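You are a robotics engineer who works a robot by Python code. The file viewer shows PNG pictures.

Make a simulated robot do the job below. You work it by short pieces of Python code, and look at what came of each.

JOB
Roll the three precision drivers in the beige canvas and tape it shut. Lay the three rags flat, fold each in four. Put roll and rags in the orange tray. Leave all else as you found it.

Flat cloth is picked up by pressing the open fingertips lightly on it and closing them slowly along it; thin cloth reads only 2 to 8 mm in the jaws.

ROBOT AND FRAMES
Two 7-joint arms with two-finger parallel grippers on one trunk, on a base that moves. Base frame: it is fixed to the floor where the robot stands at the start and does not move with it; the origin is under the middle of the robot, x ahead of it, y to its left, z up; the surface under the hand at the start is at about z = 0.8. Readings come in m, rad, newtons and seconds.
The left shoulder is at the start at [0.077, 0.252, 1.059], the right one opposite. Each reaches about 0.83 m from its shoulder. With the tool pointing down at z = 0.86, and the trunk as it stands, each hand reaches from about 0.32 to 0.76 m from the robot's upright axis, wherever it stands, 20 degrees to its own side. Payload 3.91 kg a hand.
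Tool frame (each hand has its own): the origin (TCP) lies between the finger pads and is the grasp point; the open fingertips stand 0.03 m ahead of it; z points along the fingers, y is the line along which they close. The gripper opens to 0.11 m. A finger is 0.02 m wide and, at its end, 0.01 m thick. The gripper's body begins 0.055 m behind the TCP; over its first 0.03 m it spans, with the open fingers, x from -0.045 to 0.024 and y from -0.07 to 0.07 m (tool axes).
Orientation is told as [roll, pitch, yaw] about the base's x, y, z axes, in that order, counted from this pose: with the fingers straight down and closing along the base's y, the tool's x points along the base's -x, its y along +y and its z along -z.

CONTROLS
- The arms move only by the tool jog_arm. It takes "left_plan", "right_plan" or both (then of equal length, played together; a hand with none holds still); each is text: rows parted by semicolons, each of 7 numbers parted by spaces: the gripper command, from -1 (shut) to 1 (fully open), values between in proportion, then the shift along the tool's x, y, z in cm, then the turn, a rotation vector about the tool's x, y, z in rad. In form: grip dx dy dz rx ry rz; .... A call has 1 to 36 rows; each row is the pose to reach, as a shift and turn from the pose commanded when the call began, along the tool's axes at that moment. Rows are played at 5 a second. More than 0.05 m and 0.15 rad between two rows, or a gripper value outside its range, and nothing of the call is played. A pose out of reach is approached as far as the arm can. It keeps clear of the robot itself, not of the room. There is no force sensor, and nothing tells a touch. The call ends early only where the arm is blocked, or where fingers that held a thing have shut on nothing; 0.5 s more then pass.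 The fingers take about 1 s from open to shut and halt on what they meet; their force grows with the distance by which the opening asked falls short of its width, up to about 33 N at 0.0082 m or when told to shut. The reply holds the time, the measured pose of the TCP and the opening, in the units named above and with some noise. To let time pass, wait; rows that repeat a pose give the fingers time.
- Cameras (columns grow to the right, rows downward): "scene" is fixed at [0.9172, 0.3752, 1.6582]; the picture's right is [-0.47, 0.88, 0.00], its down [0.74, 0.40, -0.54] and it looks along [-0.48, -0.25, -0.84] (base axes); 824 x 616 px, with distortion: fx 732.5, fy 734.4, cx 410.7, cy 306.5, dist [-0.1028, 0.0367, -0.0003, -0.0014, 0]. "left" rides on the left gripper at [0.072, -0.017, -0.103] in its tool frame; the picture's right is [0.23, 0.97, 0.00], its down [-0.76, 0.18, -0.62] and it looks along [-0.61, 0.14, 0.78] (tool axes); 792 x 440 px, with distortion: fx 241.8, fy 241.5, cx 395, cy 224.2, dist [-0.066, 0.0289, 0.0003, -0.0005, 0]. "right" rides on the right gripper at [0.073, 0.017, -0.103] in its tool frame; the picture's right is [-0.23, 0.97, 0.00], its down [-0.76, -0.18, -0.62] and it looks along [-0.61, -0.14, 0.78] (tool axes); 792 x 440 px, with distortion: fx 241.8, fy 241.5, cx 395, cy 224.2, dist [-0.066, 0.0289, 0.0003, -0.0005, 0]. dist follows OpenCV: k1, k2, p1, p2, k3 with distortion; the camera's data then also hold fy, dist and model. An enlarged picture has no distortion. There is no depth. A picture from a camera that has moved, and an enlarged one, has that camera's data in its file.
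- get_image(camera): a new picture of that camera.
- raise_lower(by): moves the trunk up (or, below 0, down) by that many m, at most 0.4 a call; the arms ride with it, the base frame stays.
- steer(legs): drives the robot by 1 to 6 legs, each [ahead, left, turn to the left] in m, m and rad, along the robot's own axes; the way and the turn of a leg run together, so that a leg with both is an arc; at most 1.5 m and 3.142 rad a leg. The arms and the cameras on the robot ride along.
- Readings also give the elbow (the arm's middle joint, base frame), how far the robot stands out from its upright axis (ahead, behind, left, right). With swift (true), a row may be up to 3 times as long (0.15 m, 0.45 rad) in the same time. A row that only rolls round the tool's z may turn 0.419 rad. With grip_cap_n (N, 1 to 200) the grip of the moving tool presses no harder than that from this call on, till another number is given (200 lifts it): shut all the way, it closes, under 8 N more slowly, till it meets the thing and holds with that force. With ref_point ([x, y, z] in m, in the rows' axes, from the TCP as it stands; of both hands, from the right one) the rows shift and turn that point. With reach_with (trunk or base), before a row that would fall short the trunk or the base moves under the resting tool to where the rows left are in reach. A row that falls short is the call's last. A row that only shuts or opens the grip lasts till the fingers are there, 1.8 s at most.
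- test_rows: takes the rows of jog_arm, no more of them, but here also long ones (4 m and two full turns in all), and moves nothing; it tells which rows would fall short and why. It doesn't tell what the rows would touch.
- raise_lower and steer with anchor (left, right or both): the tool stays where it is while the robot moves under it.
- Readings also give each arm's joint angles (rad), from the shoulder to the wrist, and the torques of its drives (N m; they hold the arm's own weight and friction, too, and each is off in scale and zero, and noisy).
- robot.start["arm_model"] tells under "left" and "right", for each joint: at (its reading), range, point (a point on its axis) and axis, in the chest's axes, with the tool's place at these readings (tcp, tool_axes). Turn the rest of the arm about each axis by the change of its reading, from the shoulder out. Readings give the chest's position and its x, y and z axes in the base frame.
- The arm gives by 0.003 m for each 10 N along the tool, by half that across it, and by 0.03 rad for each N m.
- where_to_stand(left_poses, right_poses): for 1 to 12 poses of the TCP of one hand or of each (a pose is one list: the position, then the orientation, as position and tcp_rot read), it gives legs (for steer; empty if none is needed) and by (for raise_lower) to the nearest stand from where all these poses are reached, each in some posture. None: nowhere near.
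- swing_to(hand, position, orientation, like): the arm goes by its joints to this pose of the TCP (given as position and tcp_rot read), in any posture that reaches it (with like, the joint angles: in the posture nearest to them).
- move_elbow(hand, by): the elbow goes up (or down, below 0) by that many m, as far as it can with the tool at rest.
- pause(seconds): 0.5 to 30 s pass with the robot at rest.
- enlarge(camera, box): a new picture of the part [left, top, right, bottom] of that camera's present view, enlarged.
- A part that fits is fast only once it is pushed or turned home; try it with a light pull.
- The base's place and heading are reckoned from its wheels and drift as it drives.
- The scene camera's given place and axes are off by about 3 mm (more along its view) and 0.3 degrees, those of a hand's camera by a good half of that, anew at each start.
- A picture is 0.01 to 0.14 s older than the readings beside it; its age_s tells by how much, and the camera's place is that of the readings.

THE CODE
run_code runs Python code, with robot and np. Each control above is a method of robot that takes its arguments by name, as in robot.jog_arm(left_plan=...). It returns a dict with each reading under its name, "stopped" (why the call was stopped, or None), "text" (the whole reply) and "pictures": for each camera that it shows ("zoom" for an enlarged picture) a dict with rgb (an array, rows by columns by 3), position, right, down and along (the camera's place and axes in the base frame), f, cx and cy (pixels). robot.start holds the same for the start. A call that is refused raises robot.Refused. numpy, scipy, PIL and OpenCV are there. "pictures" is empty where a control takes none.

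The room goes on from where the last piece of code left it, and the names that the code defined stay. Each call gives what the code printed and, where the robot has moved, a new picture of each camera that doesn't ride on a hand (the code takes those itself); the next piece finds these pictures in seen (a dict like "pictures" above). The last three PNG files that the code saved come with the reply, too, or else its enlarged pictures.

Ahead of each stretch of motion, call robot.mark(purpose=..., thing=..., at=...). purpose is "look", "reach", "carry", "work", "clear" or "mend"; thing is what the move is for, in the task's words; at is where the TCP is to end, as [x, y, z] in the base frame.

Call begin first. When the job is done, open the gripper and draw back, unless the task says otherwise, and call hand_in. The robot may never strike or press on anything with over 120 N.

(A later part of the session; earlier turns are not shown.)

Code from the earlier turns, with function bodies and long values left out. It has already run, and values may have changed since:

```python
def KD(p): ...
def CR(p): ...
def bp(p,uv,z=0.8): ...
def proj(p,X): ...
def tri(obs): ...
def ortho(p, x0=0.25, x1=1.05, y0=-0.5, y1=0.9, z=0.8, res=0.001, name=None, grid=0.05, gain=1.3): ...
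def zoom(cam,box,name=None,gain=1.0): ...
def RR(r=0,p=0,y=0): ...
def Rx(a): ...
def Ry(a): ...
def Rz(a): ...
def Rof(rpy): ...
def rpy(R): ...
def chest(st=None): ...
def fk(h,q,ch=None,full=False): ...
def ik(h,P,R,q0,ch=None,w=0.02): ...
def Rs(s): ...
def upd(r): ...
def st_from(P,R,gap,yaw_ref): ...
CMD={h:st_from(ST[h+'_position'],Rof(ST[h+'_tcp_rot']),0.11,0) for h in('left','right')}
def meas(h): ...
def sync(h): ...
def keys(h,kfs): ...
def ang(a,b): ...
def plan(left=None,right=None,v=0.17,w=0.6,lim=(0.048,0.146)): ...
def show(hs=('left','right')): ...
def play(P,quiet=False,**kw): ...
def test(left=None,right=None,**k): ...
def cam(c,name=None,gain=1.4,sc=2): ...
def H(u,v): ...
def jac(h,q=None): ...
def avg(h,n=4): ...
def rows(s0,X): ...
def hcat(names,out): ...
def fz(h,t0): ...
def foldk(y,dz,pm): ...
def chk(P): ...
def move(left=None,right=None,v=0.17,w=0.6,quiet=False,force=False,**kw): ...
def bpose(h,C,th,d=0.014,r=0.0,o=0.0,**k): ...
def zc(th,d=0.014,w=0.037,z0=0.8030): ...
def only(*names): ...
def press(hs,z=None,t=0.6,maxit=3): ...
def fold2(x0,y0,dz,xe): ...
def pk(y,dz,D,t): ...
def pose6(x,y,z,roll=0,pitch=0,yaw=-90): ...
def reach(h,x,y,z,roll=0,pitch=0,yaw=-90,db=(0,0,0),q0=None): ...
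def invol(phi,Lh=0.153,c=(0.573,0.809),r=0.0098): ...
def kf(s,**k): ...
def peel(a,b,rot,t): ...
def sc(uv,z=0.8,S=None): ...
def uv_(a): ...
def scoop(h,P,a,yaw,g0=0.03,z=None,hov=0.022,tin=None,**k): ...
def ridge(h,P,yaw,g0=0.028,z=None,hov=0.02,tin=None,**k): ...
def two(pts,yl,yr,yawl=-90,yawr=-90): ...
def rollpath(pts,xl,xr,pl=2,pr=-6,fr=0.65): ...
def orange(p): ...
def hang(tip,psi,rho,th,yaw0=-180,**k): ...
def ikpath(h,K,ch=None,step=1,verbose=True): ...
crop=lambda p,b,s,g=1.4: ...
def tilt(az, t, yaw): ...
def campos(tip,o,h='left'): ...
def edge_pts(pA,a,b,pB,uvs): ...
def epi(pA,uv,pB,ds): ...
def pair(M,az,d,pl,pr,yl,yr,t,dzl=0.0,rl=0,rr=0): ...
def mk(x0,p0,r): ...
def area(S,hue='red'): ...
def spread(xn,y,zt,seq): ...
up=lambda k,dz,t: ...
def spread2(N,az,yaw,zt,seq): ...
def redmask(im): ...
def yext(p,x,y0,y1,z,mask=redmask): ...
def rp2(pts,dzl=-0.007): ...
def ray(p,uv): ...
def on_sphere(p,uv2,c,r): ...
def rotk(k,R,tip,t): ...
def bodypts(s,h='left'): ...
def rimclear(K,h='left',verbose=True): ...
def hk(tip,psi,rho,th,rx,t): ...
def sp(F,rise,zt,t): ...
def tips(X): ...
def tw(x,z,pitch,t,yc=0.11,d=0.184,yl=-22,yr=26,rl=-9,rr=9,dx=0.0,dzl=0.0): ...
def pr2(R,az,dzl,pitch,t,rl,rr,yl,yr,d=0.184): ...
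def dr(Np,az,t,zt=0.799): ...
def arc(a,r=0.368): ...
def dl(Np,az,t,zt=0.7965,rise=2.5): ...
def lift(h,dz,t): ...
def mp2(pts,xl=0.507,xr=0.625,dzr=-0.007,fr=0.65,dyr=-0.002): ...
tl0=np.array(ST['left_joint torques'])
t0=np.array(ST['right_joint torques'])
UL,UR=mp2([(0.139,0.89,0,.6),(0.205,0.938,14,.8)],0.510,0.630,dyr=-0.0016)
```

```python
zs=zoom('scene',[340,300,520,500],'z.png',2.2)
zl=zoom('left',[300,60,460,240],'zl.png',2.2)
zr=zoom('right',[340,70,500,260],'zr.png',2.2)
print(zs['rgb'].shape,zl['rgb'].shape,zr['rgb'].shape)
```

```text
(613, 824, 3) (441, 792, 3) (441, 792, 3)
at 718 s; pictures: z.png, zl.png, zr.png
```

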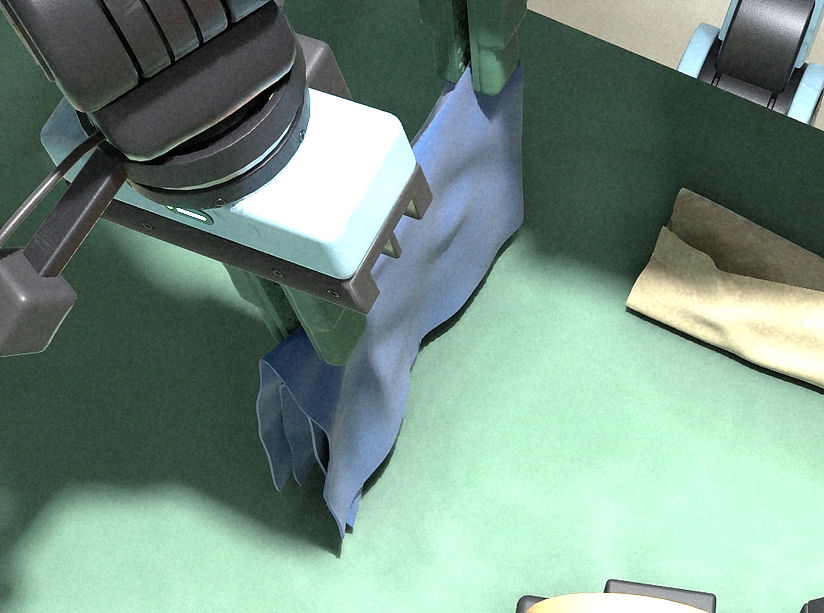

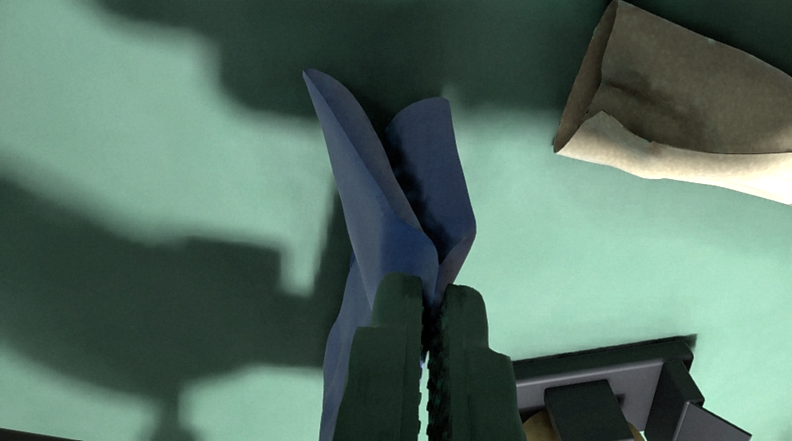

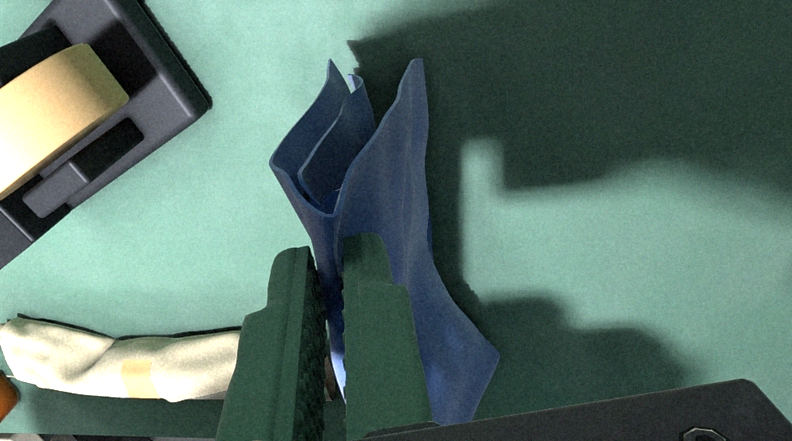

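```python
print('near -y',tri([(zl,(304,72)),(zr,(499,355))]))
print('far -y',tri([(zs,(278,490)),(zr,(420,60))]))
print('far +y outer',tri([(zs,(340,556)),(zr,(331,61))]))
print('far +y inner',tri([(zs,(351,532)),(zr,(352,75))]))
print('near +y',tri([(zs,(523,220)),(zl,(446,99))]))
```

```text
near -y (array([0.496 , 0.1679, 0.8212]), [0.0005, 0.0005])
far -y (array([0.6437, 0.1946, 0.7979]), [0.0007, 0.0007])
far +y outer (array([0.6543, 0.2309, 0.8023]), [0.0023, 0.0023])
far +y inner (array([0.6415, 0.2274, 0.7884]), [0.0, 0.0])
near +y (array([0.4951, 0.2272, 0.8122]), [0.0045, 0.0045])
at 718 s; pictures: none, as the robot has not moved
```

```python
robot.mark(purpose='work',thing='blue rag',at=[0.507,0.03,0.84])
UL,UR=mp2([(0.175,0.923,21,.4),(0.135,0.909,26,.4),(0.10,0.883,29,.4)],0.510,0.630,dyr=-0.0016,fr=0.75,dzr=-0.004)
move(left=UL,right=UR)
zs=zoom('scene',[300,270,500,490],'z.png',2.2)
zl=zoom('left',[300,60,520,240],'zl.png',2.2)
zr=zoom('right',[280,70,500,260],'zr.png',2.2)
```

```text
rows 6 t 719.6
left meas [ 0.5072  0.0889  0.9083 21.7482 -6.107  -0.2454  0.0046] 
   err mm [ 0.1  0.  -0.2] deg [-0.  -0.1 -0.2] q [2.436, -0.11, -1.785, 1.508, 1.777, -1.731, 1.569] tau [11.2, 2.94, 9.42, -2.01, 0.28, -0.38, -0.01]
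right meas [   0.6303    0.0837    0.9054   28.8118    2.2904 -179.7652    0.0077] 
   err mm [-0.6 -0.2  0.2] deg [-0.2  0.3  0.2] q [2.264, 0.489, -1.695, 1.492, -1.129, 1.122, 0.916] tau [19.94, -0.25, 8.61, -2.67, 0.01, -0.41, -0.08]
at 720 s; pictures: scene, z.png, zl.png, zr.png
```

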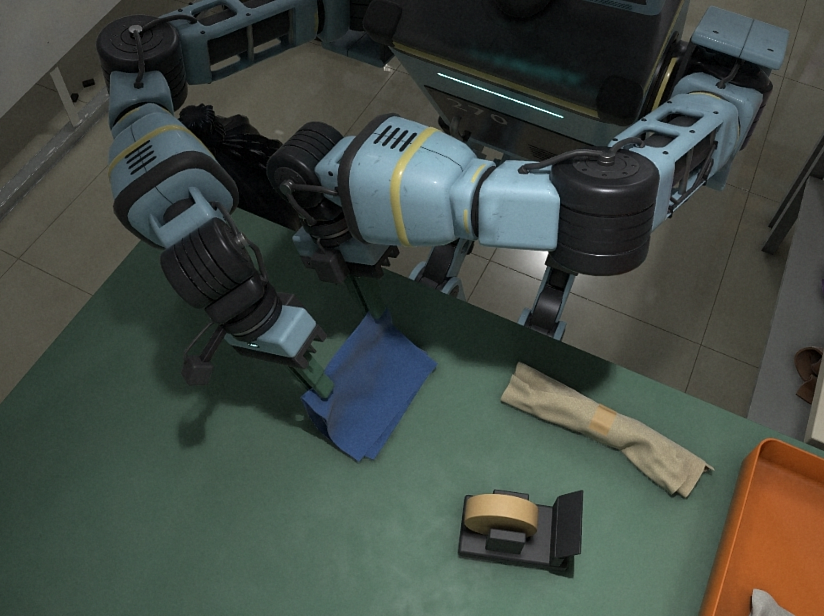

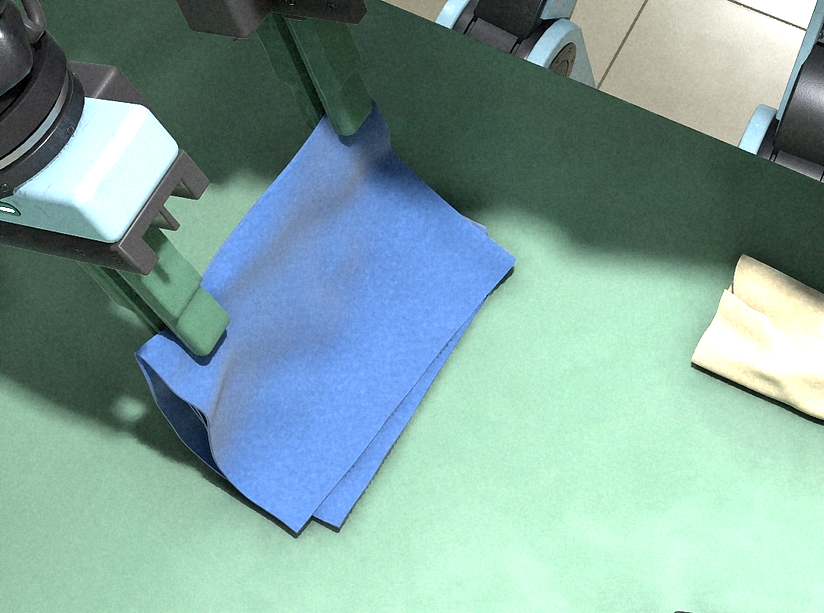

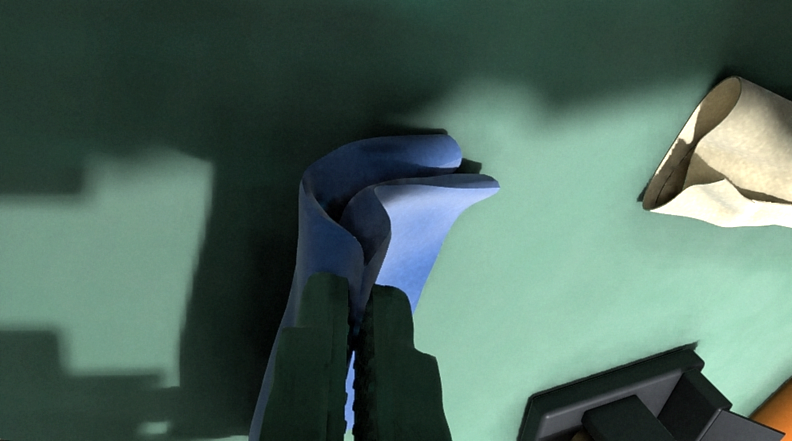

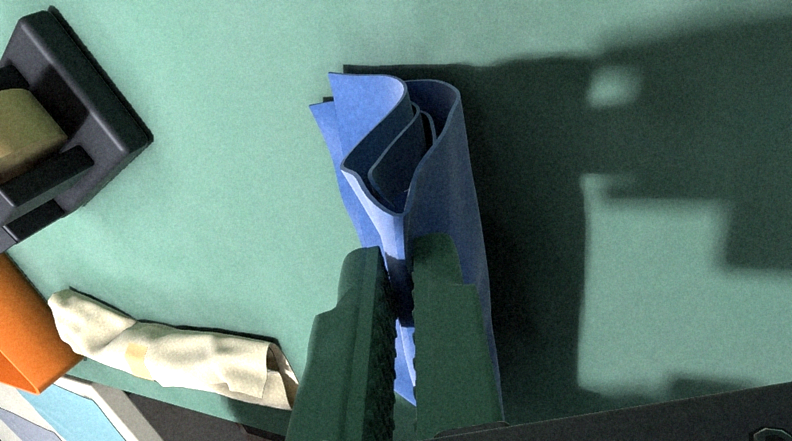

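```python
UL,UR=mp2([(0.065,0.85,31,.4),(0.038,0.824,33,.4),(0.022,0.814,35,.4)],0.510,0.630,dyr=-0.0016,fr=0.75,dzr=-0.004)
move(left=UL,right=UR)
zs=zoom('scene',[260,270,460,490],'z.png',2.2)
zl=zoom('left',[300,60,560,240],'zl.png',2.2)
zr=zoom('right',[240,70,500,260],'zr.png',2.2)
```

```text
left hand would fall short: row 3, 4, 5, 6 (row 3: the arm would meet the robot's body; short by 0.009 m and 0.0 rad; no clear posture reaches the last pose from here; it does with the base 0.0 m ahead and -0.1 to the left; it does with the tool turned by [-0.262, 0.0, -0.035] rad about the base axes; with reach_with the robot looks for a place from which the rows are in reach)
Traceback (most recent call last):
  File "code307", line 2, in <module>
    move(left=UL,right=UR)
    ~~~~^^^^^^^^^^^^^^^^^^
  File "code26", line 12, in move
    if 'short' in t: print(t);raise RuntimeError('out of reach, nothing moved')
                              ^^^^^^^^^^^^^^^^^^^^^^^^^^^^^^^^^^^^^^^^^^^^^^^^^
RuntimeError: out of reach, nothing moved
at 720 s; pictures: scene
```

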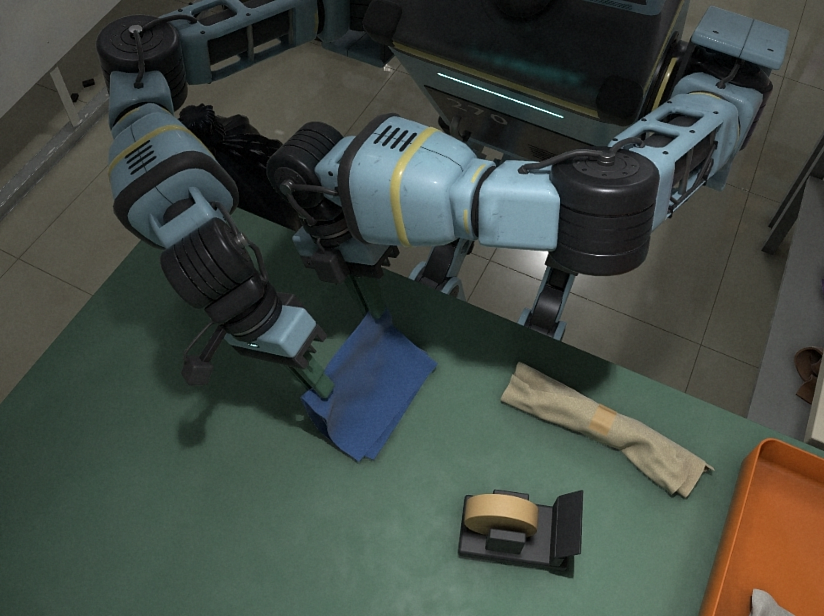

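```python
for fr,yend,dx in ((0.6,0.045,0),(0.5,0.045,0.0),(0.6,0.045,0.02),(0.45,0.04,0.01)):
    UL,UR=mp2([(yend+0.032,0.85,31,.4),(yend+0.012,0.824,33,.4),(yend,0.814,35,.4)],0.510+dx,0.630+dx,dyr=-0.0016,fr=fr,dzr=-0.004)
    print(fr,yend,dx,chk(plan(UL,UR))[:120])
```

```text
0.6 0.045 0 left hand would fall short: row 6 (row 6: the arm would meet the robot's body; short by 0.006 m and 0.0 rad; another pos
0.5 0.045 0.0 every row is in reach
0.6 0.045 0.02 left hand would fall short: row 4 (row 4: the arm would meet the robot's body; short by 0.007 m and 0.0 rad; another pos
0.45 0.04 0.01 every row is in reach
at 720 s; pictures: scene
```

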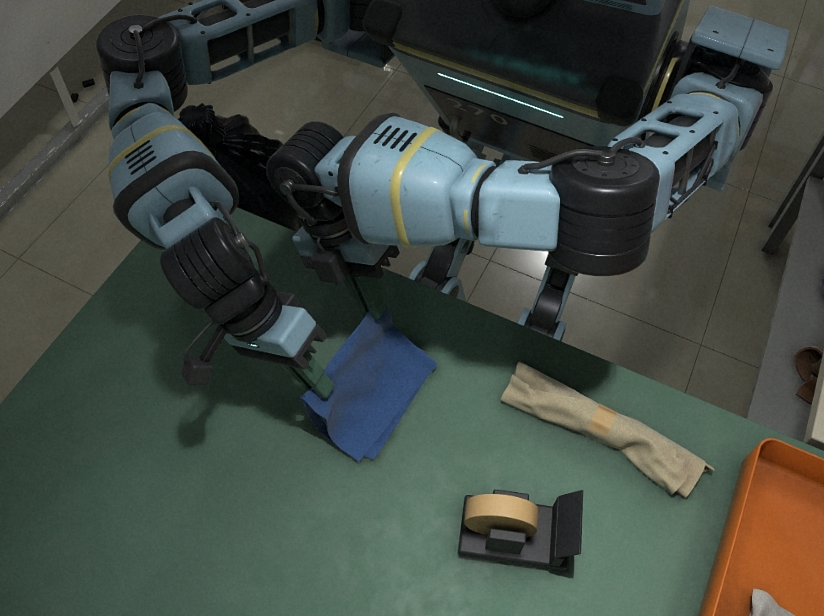

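```python
yend=0.046
UL,UR=mp2([(yend+0.03,0.85,31,.4),(yend+0.011,0.824,33,.4),(yend,0.814,35,.4)],0.510,0.630,dyr=-0.0016,fr=0.5,dzr=-0.004)
move(left=UL,right=UR)
zs=zoom('scene',[260,270,460,490],'z.png',2.2)
zl=zoom('left',[300,60,560,240],'zl.png',2.2)
zr=zoom('right',[240,70,500,260],'zr.png',2.2)
```

```text
rows 6 t 721.8
left meas [ 0.5067  0.0363  0.8403 17.1576 -6.276  -0.2981  0.0046] 
   err mm [-0.3 -0.7  0. ] deg [-0.3 -0.3 -0.3] q [2.253, -0.229, -1.782, 1.361, 1.618, -1.663, 1.58] tau [12.01, -0.06, 9.22, -1.28, 0.42, -0.26, 0.02]
right meas [   0.63      0.0277    0.8375   35.0038    2.4703 -179.8887    0.0077] 
   err mm [-0.9  0.5 -0.8] deg [0.  0.5 0.1] q [2.1, 0.654, -1.677, 1.532, -1.124, 1.016, 0.728] tau [18.98, 1.1, 8.79, -1.42, 0.14, -0.63, -0.12]
at 722 s; pictures: scene, z.png, zl.png, zr.png
```

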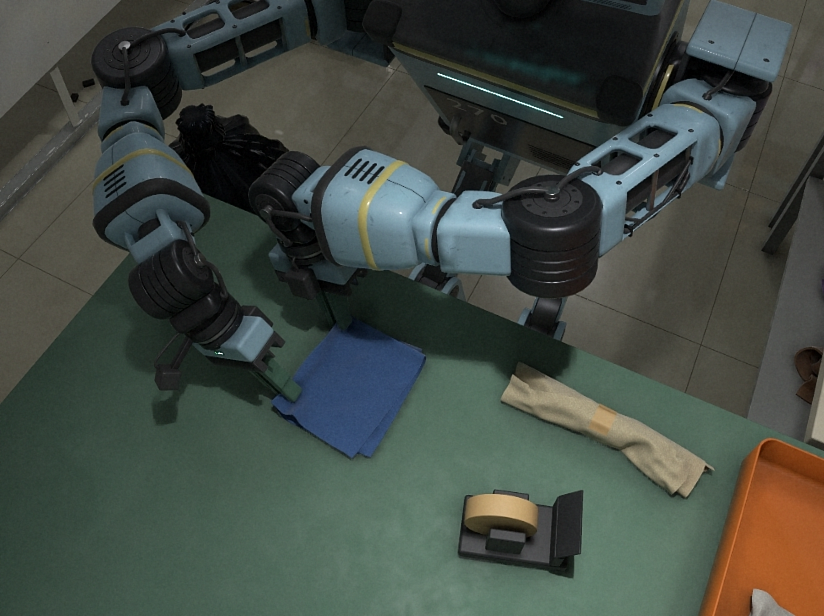

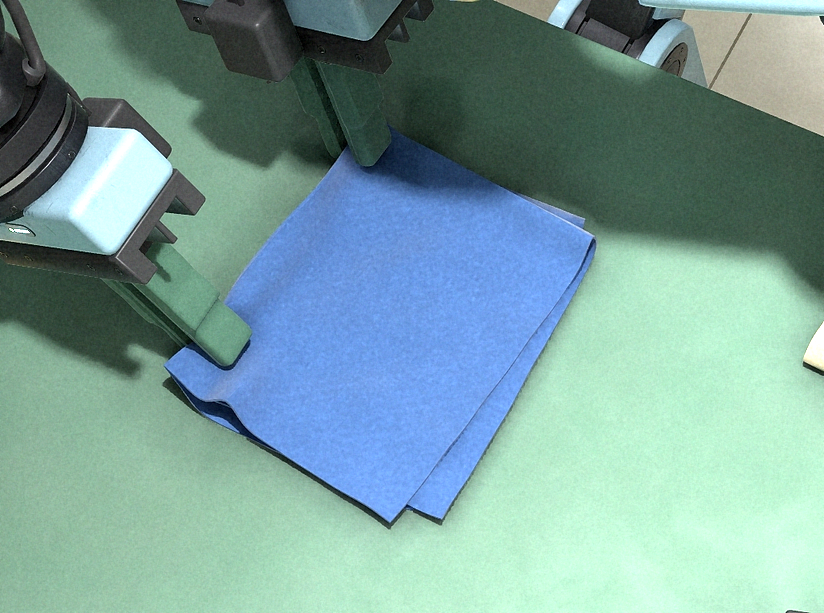

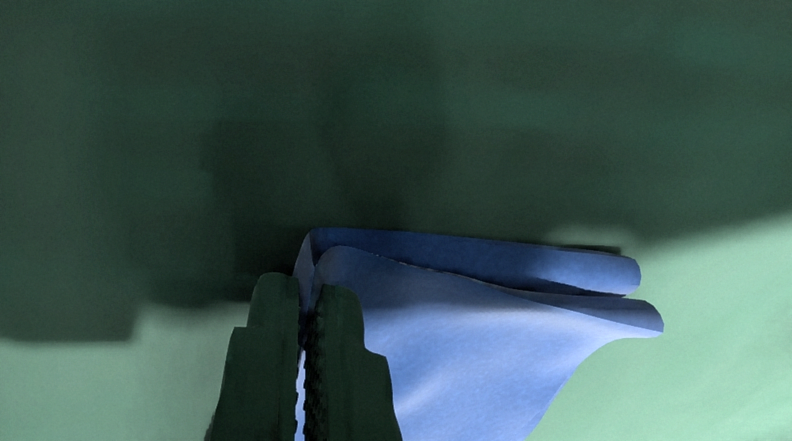

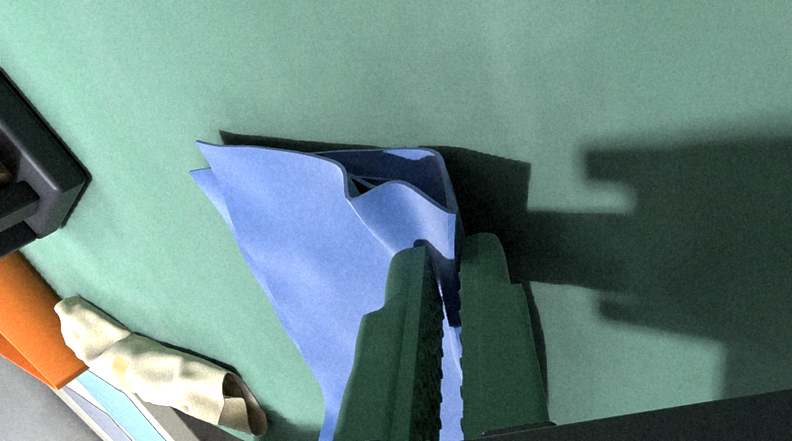

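```python
KRa=[dict(tip=[0.630,0.043,0.815],g=0.022,t=0.6),dict(tip=[0.630,0.026,0.816],roll=29,t=0.4),dict(tip=[0.625,0.012,0.865],roll=22,t=0.4),dict(tip=[0.57,-0.12,0.94],roll=8,pitch=-2,yaw=-155,t=1.0),dict(tip=[0.50,-0.22,0.97],roll=0,pitch=-5,yaw=-130,t=1.0)]
print(chk(plan(None,KRa)))
def hb(tip,psi,rho,th,t): return hang(tip,psi,rho,th,yaw0=0,t=t)
KLa=[hb((0.53,0.066,0.87),-10,14,3,0.6),hb((0.565,0.11,0.95),-28,8,18,0.8),hb((0.585,0.17,1.04),-42,3,30,0.8),hb((0.58,0.36,1.10),-45,0,32,1.2),hb((0.59,0.60,1.09),-45,0,32,1.4),hb((0.61,0.76,1.03),-45,3,32,1.0)]
ikpath('left',KLa,step=3)
print(robot.start['arm_model']['left'] if False else [j['range'] for j in robot.start['arm_model']['left']['joints']] if 'joints' in robot.start['arm_model']['left'] else robot.start['arm_model']['left'].keys())
```

```text
every row is in reach
0 [ 0.51  0.04  0.84 17.5  -6.    0.  ] [ 2.24 -0.23 -1.79  1.35  1.62 -1.66  1.58] 0.0 0.0
3 [ 0.53  0.06  0.9  14.3   0.57 -9.56] [ 2.29 -0.13 -1.68  1.31  1.72 -1.74  1.26] 0.0 0.0
6 [  0.56   0.09   0.96  14.83   9.76 -21.38] [ 2.33 -0.11 -1.59  1.1   1.83 -1.92  0.83] 0.0 0.0
9 [  0.59   0.13   1.03  18.52  18.01 -32.25] [ 2.58 -0.2  -1.96  0.79  2.24 -2.01  0.29] 0.0 0.0
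12 [  0.59   0.18   1.08  21.73  22.18 -37.95] [ 2.82 -0.28 -2.57  0.76  2.73 -2.01 -0.17] 0.0021 0.014
15 [  0.59   0.28   1.12  21.96  23.55 -39.88] [ 2.94 -0.06 -2.57  0.96  2.62 -2.01 -0.31] 0.0009 0.007
18 [  0.59   0.38   1.13  22.01  23.84 -40.3 ] [ 2.97  0.19 -2.51  1.09  2.41 -2.01 -0.38] 0.0027 0.007
21 [  0.6    0.49   1.12  22.01  23.84 -40.3 ] [ 2.97  0.37 -2.55  1.09  2.22 -2.01 -0.54] 0.003 0.003
24 [  0.6    0.59   1.12  22.01  23.84 -40.3 ] [ 2.93  0.51 -2.57  0.98  2.03 -2.01 -0.75] 0.0004 0.005
27 [  0.61   0.7    1.08  23.19  22.76 -39.75] [ 2.75  0.6  -2.57  0.67  1.85 -1.91 -1.04] 0.0 0.0
dict_keys(['at', 'range', 'point', 'axis', 'slides', 'tcp', 'tool_axes'])
at 722 s; pictures: scene
```

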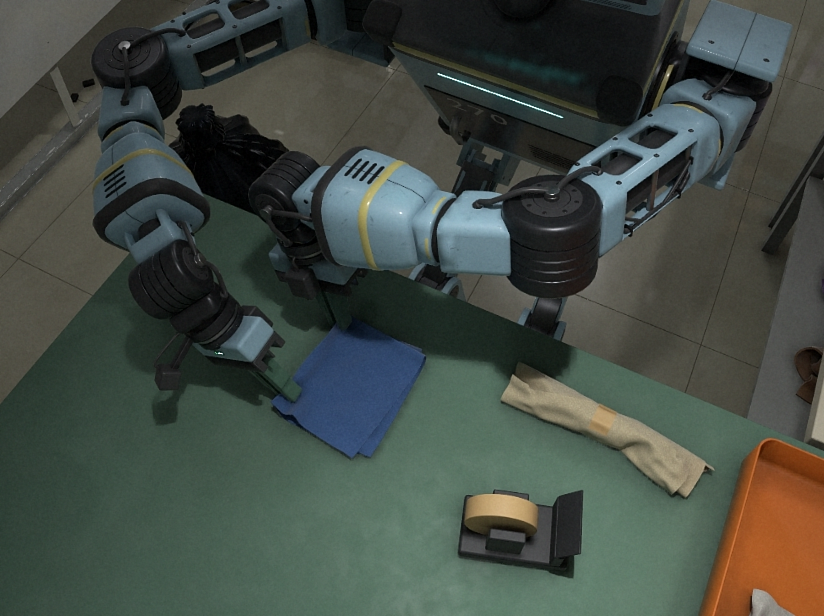

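```python
print(np.round(robot.start['arm_model']['left']['range'],2))
KLa=[hb((0.528,0.066,0.87),-10,12,2,0.6),hb((0.555,0.11,0.95),-30,10,10,0.8),hb((0.56,0.17,1.03),-50,10,18,0.8),hb((0.54,0.36,1.08),-65,8,25,1.2),hb((0.55,0.58,1.08),-60,6,30,1.2),hb((0.60,0.75,1.03),-50,6,32,1.0)]
ikpath('left',KLa,step=2)
```

```text
[[-1.15  2.97]
 [-0.4   2.57]
 [-2.57  2.57]
 [ 0.03  2.51]
 [-2.86  2.86]
 [-2.01  2.01]
 [-3.    3.  ]]
0 [ 0.51  0.04  0.84 17.5  -6.    0.  ] [ 2.24 -0.23 -1.79  1.35  1.62 -1.66  1.58] 0.0 0.0
2 [ 0.52  0.05  0.88 13.25 -1.96 -5.85] [ 2.27 -0.14 -1.71  1.37  1.68 -1.68  1.39] 0.0 0.0
4 [  0.54   0.07   0.92  12.28   1.21 -14.01] [ 2.31 -0.08 -1.64  1.33  1.74 -1.75  1.16] 0.0 0.0
6 [  0.55   0.09   0.96  13.04   3.32 -23.78] [ 2.36 -0.05 -1.59  1.27  1.79 -1.84  0.9 ] 0.0 0.0
8 [  0.56   0.12   1.    14.69   4.06 -33.67] [ 2.41 -0.01 -1.55  1.25  1.82 -1.93  0.68] 0.0 0.0
10 [  0.56   0.14   1.04  18.46   4.36 -43.7 ] [ 2.52  0.01 -1.59  1.23  1.89 -2.01  0.44] 0.0 0.0
12 [  0.56   0.18   1.07  21.25   4.38 -51.01] [ 2.63  0.09 -1.7   1.28  1.98 -2.01  0.25] 0.0 0.0
14 [  0.55   0.24   1.09  23.42   4.25 -57.43] [ 2.74  0.24 -1.78  1.42  2.03 -2.01  0.09] 0.0 0.0
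16 [  0.54   0.31   1.1   25.18   4.12 -61.65] [ 2.83  0.4  -1.87  1.56  2.03 -2.01 -0.06] 0.0 0.0
18 [  0.54   0.38   1.11  26.5    4.45 -61.99] [ 2.9   0.55 -1.96  1.64  1.98 -2.01 -0.19] 0.0 0.0
20 [  0.55   0.46   1.11  27.68   6.74 -60.05] [ 2.97  0.67 -2.09  1.64  1.91 -2.01 -0.34] 0.0 0.0
22 [  0.55   0.53   1.11  28.46   9.86 -57.08] [ 2.97  0.78 -2.16  1.57  1.79 -2.01 -0.5 ] 0.0103 0.029
24 [  0.56   0.6    1.1   28.48  12.72 -53.41] [ 2.97  0.83 -2.25  1.42  1.68 -2.01 -0.68] 0.0073 0.014
26 [  0.59   0.69   1.08  28.    15.98 -47.63] [ 2.87  0.83 -2.32  1.14  1.58 -1.94 -0.87] 0.0 0.0
28 [  0.61   0.74   1.06  27.58  17.92 -43.85] [ 2.75  0.77 -2.34  0.86  1.56 -1.86 -1.  ] 0.0 0.0
at 722 s; pictures: none, as the robot has not moved
```

```python
KLa=[hb((0.528,0.066,0.87),-10,12,2,0.6),hb((0.555,0.11,0.95),-30,11,10,0.8),hb((0.56,0.17,1.025),-50,13,17,0.8),hb((0.545,0.36,1.07),-63,14,22,1.2),hb((0.555,0.58,1.075),-58,14,25,1.2),hb((0.60,0.75,1.03),-50,10,28,1.0)]
ikpath('left',KLa,step=3)
robot.mark(purpose='clear',thing='blue rag',at=[0.497,-0.22,1.0])
move(right=KRa)
zs=zoom('scene',[260,270,460,490],'z.png',2.2)
zl=zoom('left',[300,60,560,240],'zl.png',2.2)
print(chk(plan(KLa,None)))
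```

```text
0 [ 0.51  0.04  0.84 17.5  -6.    0.  ] [ 2.24 -0.23 -1.79  1.35  1.62 -1.66  1.58] 0.0 0.0
3 [ 0.53  0.06  0.9  12.16 -0.1  -9.8 ] [ 2.29 -0.1  -1.67  1.36  1.71 -1.71  1.28] 0.0 0.0
6 [  0.55   0.09   0.96  13.61   3.03 -23.72] [ 2.36 -0.06 -1.59  1.27  1.78 -1.85  0.9 ] 0.0 0.0
9 [  0.56   0.13   1.02  17.73   2.64 -39.05] [ 2.45 -0.01 -1.55  1.26  1.81 -1.99  0.58] 0.0 0.0
12 [  0.56   0.18   1.06  22.25   0.82 -50.86] [ 2.61  0.1  -1.66  1.34  1.91 -2.01  0.31] 0.0 0.0
15 [  0.55   0.28   1.09  24.64  -1.26 -58.71] [ 2.73  0.35 -1.74  1.58  1.93 -2.01  0.12] 0.0 0.0
18 [  0.54   0.38   1.1   26.39  -1.72 -60.42] [ 2.83  0.6  -1.85  1.72  1.87 -2.01 -0.06] 0.0 0.0
21 [  0.55   0.49   1.1   27.92   0.39 -57.17] [ 2.93  0.8  -2.01  1.71  1.75 -2.01 -0.29] 0.0 0.0
24 [  0.56   0.6    1.1   28.24   4.07 -52.43] [ 2.94  0.94 -2.11  1.54  1.58 -2.   -0.56] 0.0 0.0
27 [  0.6    0.72   1.06  27.44  10.84 -45.67] [ 2.8   0.9  -2.2   1.09  1.47 -1.88 -0.86] 0.0 0.0
rows 17 t 725.9
right meas [   0.4962   -0.2204    0.9997    0.1417   -5.1114 -129.8373    0.0218] 
   err mm [-1.2 -0.4 -0.2] deg [ 0.1 -0.1  0.2] q [2.62, 1.243, -1.676, 2.061, -1.335, 1.738, -0.042] tau [10.83, -5.35, 7.43, -2.58, 0.16, -0.1, -0.12]
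left hand would fall short: row 23 (row 23: joint 1, 6 at its end (1 is at the shoulder); short by 0.024 m and 0.017 rad; another posture of the arm reaches the last pose; with reach_with the robot looks for a place from which the rows are in reach)
at 726 s; pictures: scene, z.png, zl.png
```

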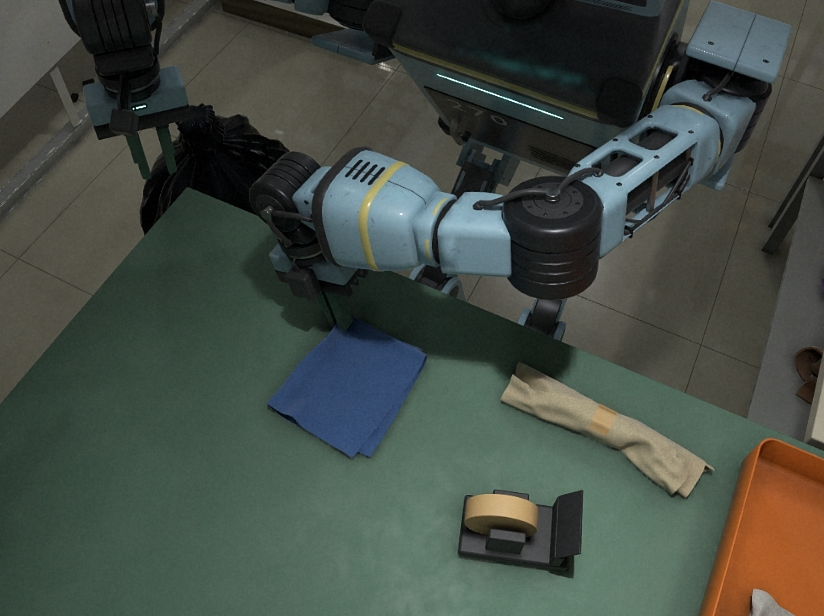

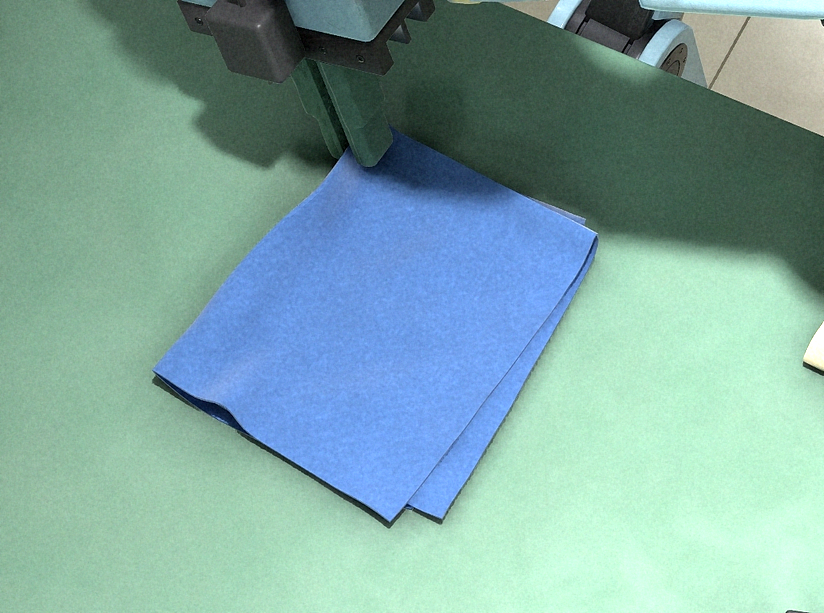

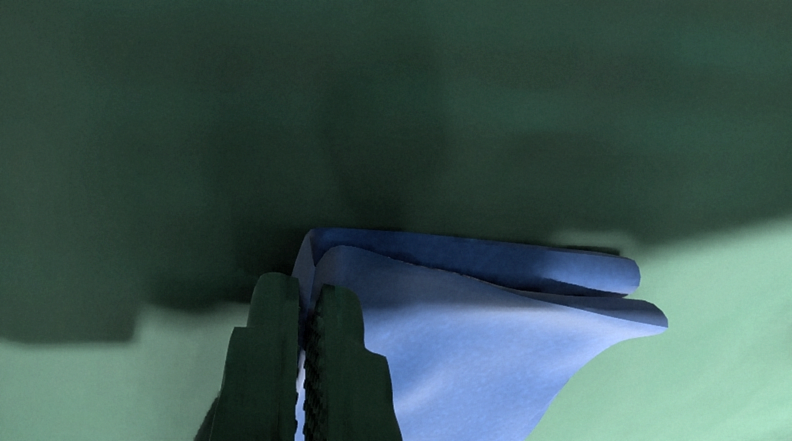

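```python
for th,rho,x,z in ((20,16,0.555,1.07),(18,18,0.56,1.07),(15,18,0.56,1.07)):
    KLa=[hb((0.528,0.066,0.87),-10,12,2,0.6),hb((0.555,0.11,0.95),-30,12,10,0.8),hb((0.565,0.17,1.025),-50,14,th-3,0.8),hb((x,0.36,z),-60,rho,th,1.2),hb((x+0.01,0.58,z),-55,rho,th,1.2),hb((0.60,0.75,1.03),-50,10,26,1.0)]
    print(th,rho,chk(plan(KLa,None))[:130])
```

```text
20 16 every row is in reach
18 18 every row is in reach
15 18 every row is in reach
at 726 s; pictures: scene
```

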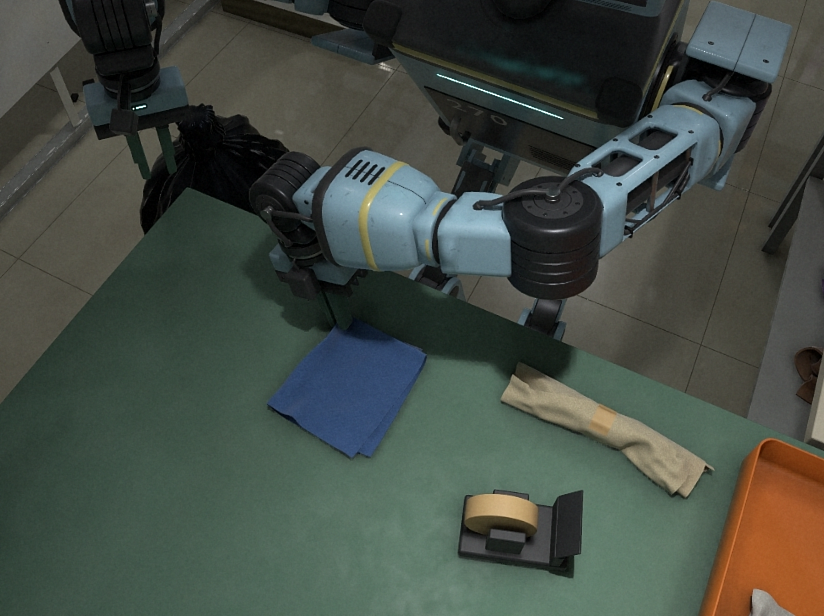

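```python
th,rho,x,z=20,16,0.555,1.07
KLa=[hb((0.528,0.066,0.87),-10,12,2,0.6),hb((0.555,0.11,0.95),-30,12,10,0.8),hb((0.565,0.17,1.025),-50,14,th-3,0.8),hb((x,0.36,z),-60,rho,th,1.2),hb((x+0.01,0.58,z),-55,rho,th,1.2),hb((0.60,0.75,1.03),-50,10,26,1.0)]
robot.mark(purpose='carry',thing='blue rag',at=[0.47,0.64,0.845])
move(left=KLa[:3])
zs=zoom('scene',[300,230,540,490],'z.png',2.2)
pl=cam('left','l.png',1.6,2); pr=cam('right','r.png',1.6,2)
```

```text
rows 11 t 728.5
left meas [  0.5656   0.1587   1.0531  21.6565   0.8217 -47.5889   0.0043] 
   err mm [ 0.3 -0.1  0.3] deg [-0.2  0.2  0.2] q [2.672, 0.024, -1.773, 1.267, 1.993, -1.922, 0.326] tau [11.91, 3.45, 7.49, -3.24, -0.07, -0.39, 0.06]
at 731 s; pictures: scene, z.png, l.png, r.png
```

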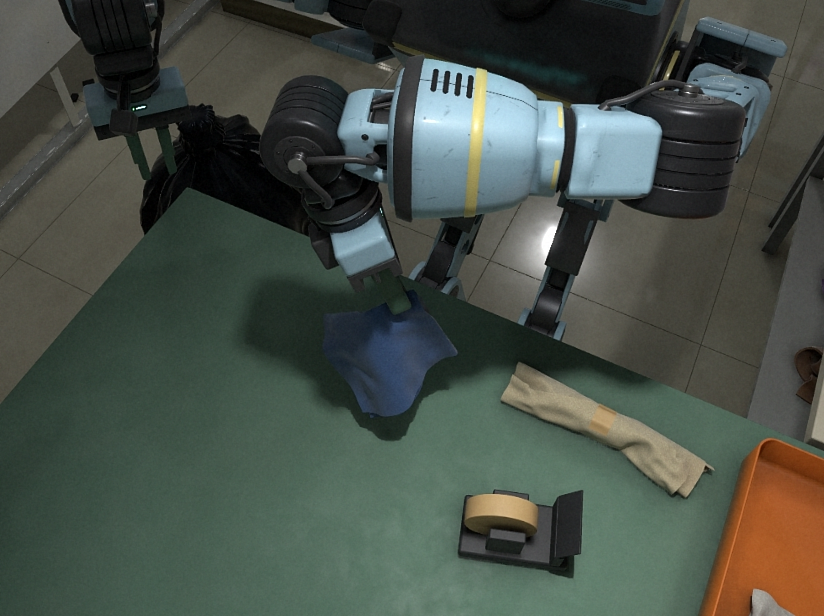

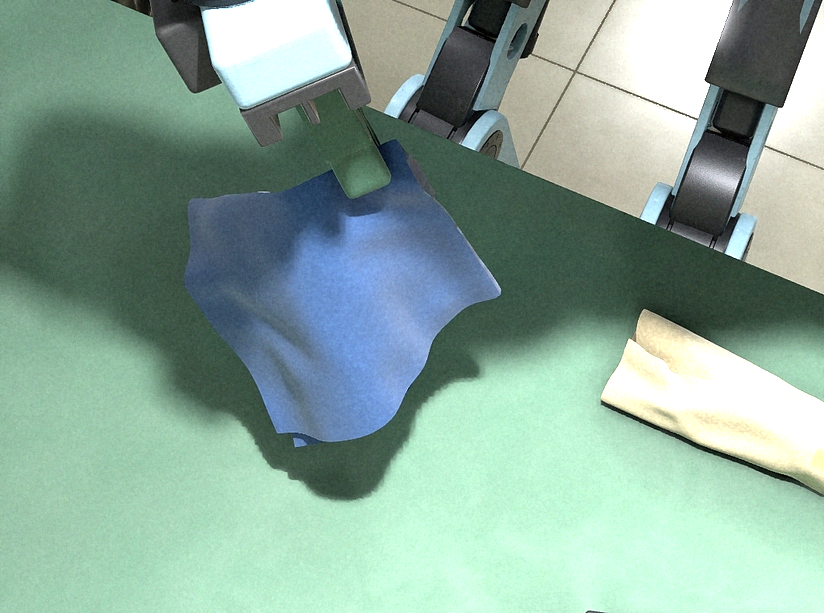

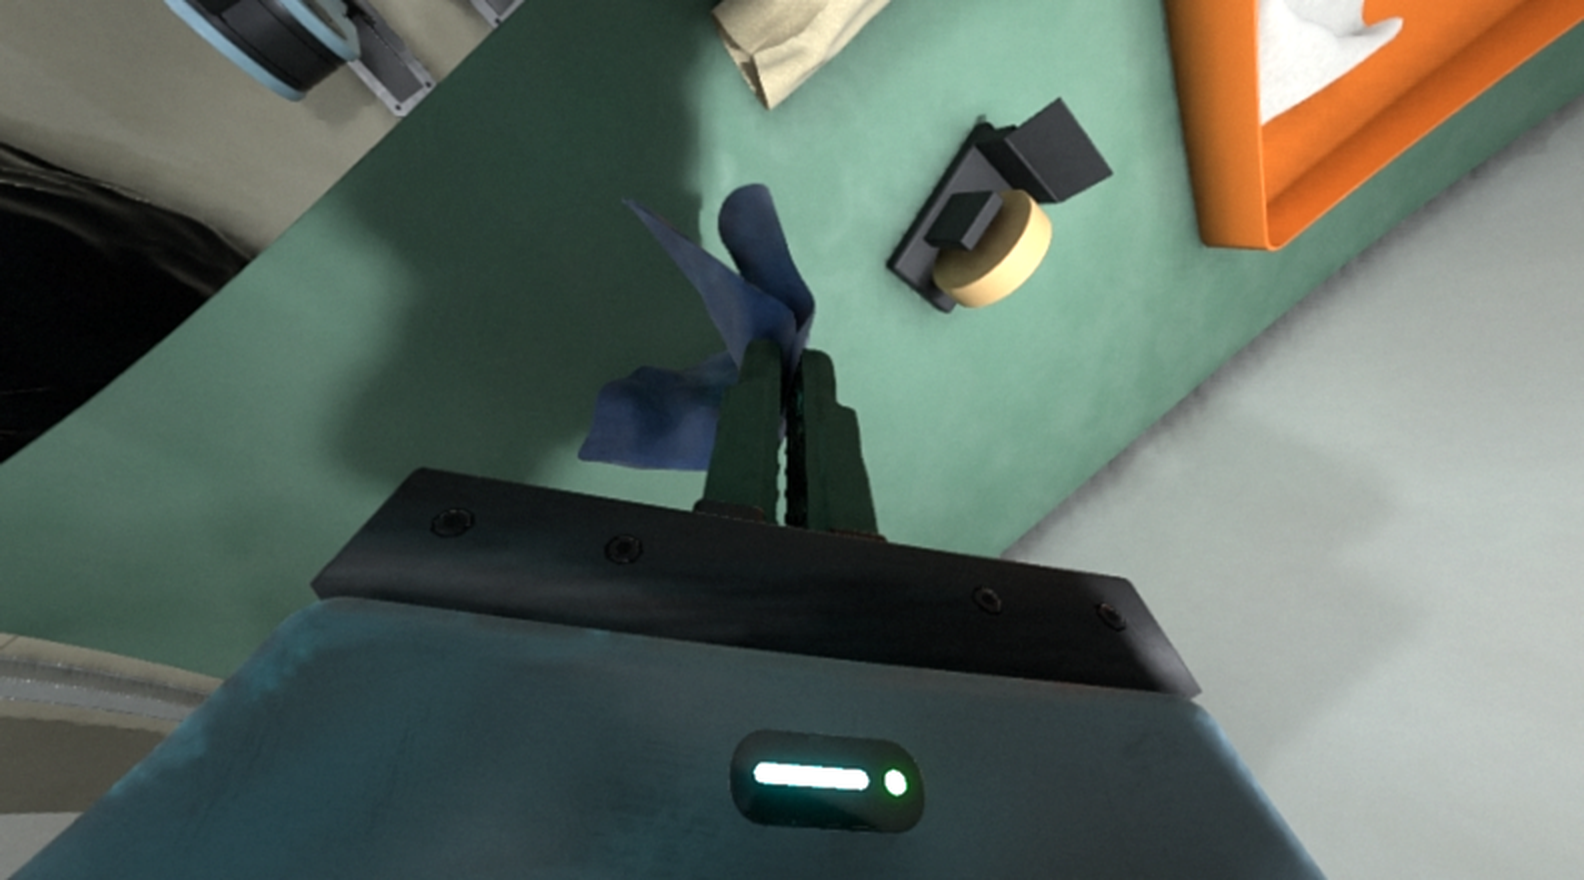

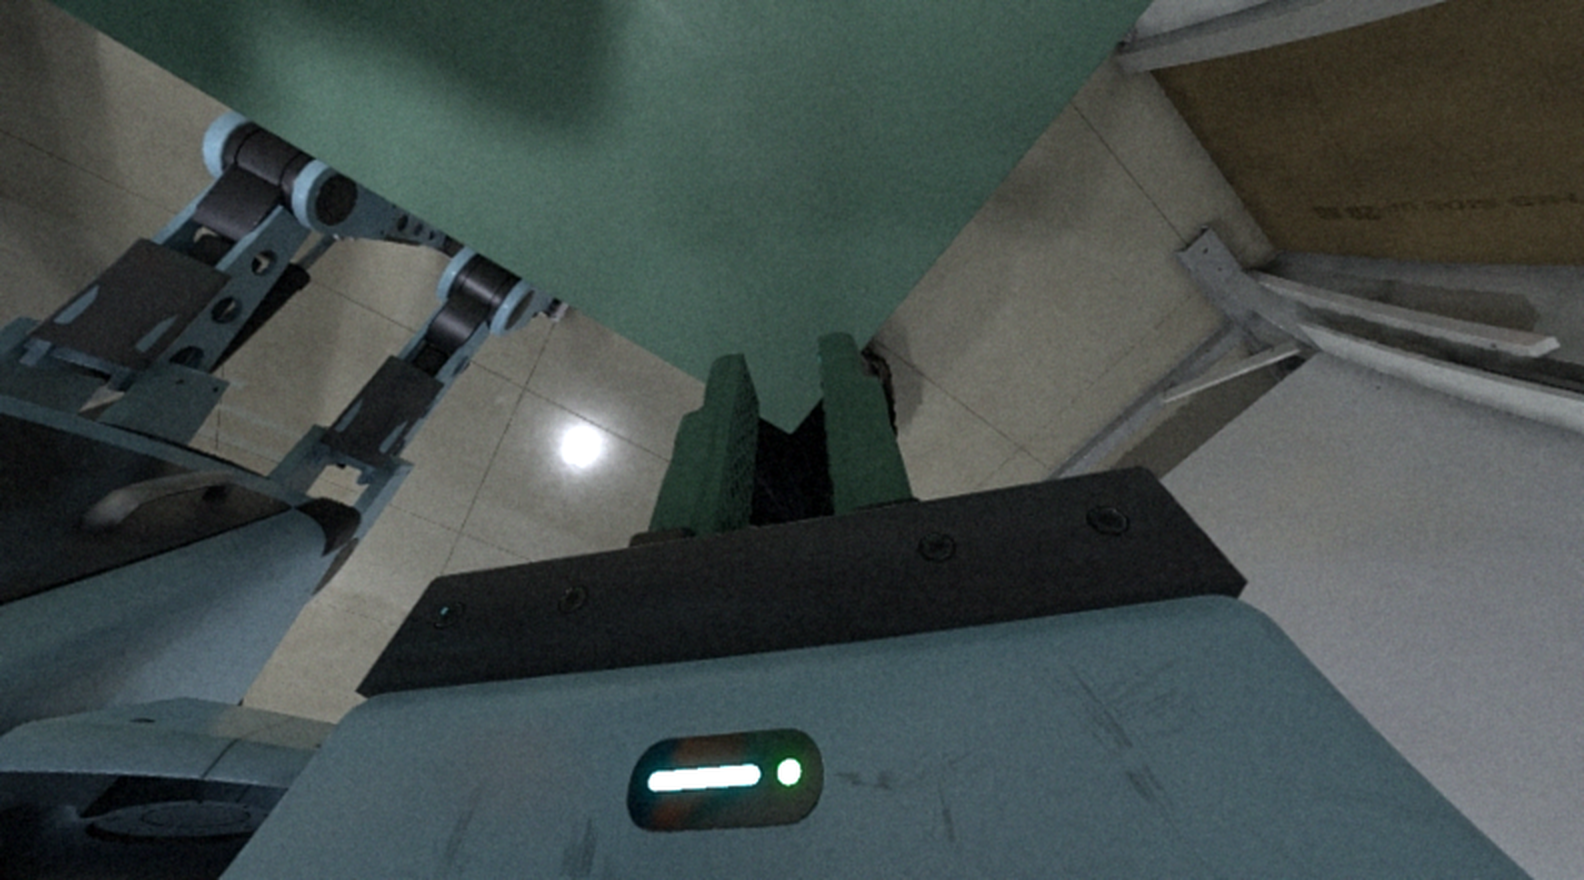

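```python
s=CMD['left'];tp=s[:3]+0.03*Rs(s)[:,2];print('tip',tp)
def rel(P,psi=-50): return np.round(Rz(-psi)@(P-tp),3)
P,e=tri([(zs,(190,200)),(pl,H(580,458))]);print('fold2 end',P,e,rel(P))
P,e=tri([(zs,(500,291)),(pl,H(765,186))]);print('fold1 end top',P,e,rel(P))
for z in (0.83,0.84,0.85,0.86):
    P=bp(zs,(297,446),z);print('free',P,rel(P),np.linalg.norm(P-tp))
for z in (0.90,0.91,0.92):
    P=bp(pl,H(624,200),z);print('fold1 end bottom',P,rel(P),np.linalg.norm(P-tp))
```

```text
tip [0.565 0.17  1.025]
fold2 end [0.5666 0.0735 0.9397] [0.0027, 0.0027] [ 0.075 -0.061 -0.085]
fold1 end top [0.5296 0.2257 0.9133] [0.0039, 0.0039] [-0.065  0.009 -0.112]
free [0.6162 0.1597 0.83  ] [ 0.041  0.033 -0.195] 0.20186857150407309
free [0.6198 0.1623 0.84  ] [ 0.041  0.037 -0.185] 0.19310413498735504
free [0.6234 0.1649 0.85  ] [ 0.041  0.041 -0.175] 0.18457372247507747
free [0.6271 0.1675 0.86  ] [ 0.042  0.046 -0.165] 0.17631130536177161
fold1 end bottom [0.4973 0.1661 0.9   ] [-0.041 -0.054 -0.125] 0.14219785904052584
fold1 end bottom [0.4977 0.1659 0.91  ] [-0.04  -0.054 -0.115] 0.13332514267255194
fold1 end bottom [0.498  0.1656 0.92  ] [-0.04  -0.054 -0.105] 0.12462472987553104
at 731 s; pictures: none, as the robot has not moved
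```

```python
for th,rho,x,z in ((20,16,0.525,1.085),(17,16,0.525,1.085),(15,18,0.525,1.085),(17,18,0.53,1.08)):
    K=[hb((x+0.01,0.27,z-0.01),-58,rho,th,0.8),hb((x,0.44,z),-60,rho,th,1.0),hb((x+0.025,0.62,z-0.005),-55,rho-2,th+3,1.0),hb((0.595,0.745,1.035),-50,4,32,1.0)]
    print(th,rho,chk(plan(K,None))[:130])
```

```text
20 16 left hand would fall short: row 11, 12, 13, 14, 15, 16 (row 11: joint 1, 6 at its end (1 is at the shoulder); short by 0.038 m and
17 16 left hand would fall short: row 12, 13, 14 (row 12: joint 1, 6 at its end (1 is at the shoulder); short by 0.029 m and 0.017 rad; 
15 18 every row is in reach
17 18 every row is in reach
at 731 s; pictures: scene
```

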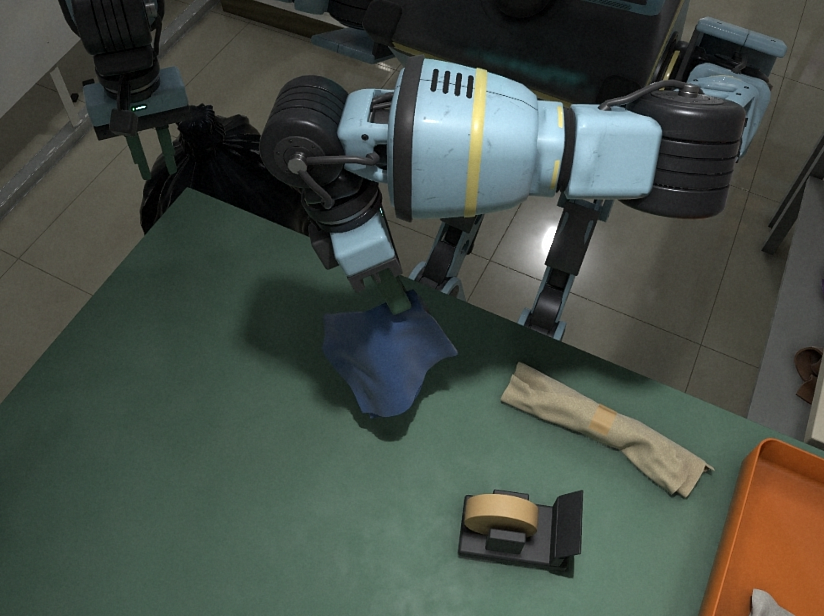

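```python
th,rho,x,z=17,18,0.53,1.08
K=[hb((x+0.01,0.27,z-0.01),-58,rho,th,0.8),hb((x,0.44,z),-60,rho,th,1.0),hb((x+0.025,0.62,z-0.005),-55,rho-2,th+3,1.0),hb((0.595,0.745,1.035),-50,4,32,1.0)]
move(left=K)
pl=cam('left','l.png',1.2,2)
ps=cam('scene')
zs=zoom('scene',[624,400,824,616],'z.png',1.6)
ortho(pl,0.38,0.90,0.55,1.03,0.808,0.0005,'o.png',0.05,1.2)
```

```text
rows 19 t 735.7
left meas [  0.6042   0.7311   1.0595  26.3396  19.4299 -44.3245   0.0043] 
   err mm [ 0.3 -0.6 -0.9] deg [-0.   0.2 -0. ] q [2.69, 0.801, -2.135, 0.841, 1.428, -1.972, -1.037] tau [12.34, -7.43, 5.7, -2.1, -0.37, -0.13, 0.06]
at 737 s; pictures: scene, l.png, z.png, o.png
```

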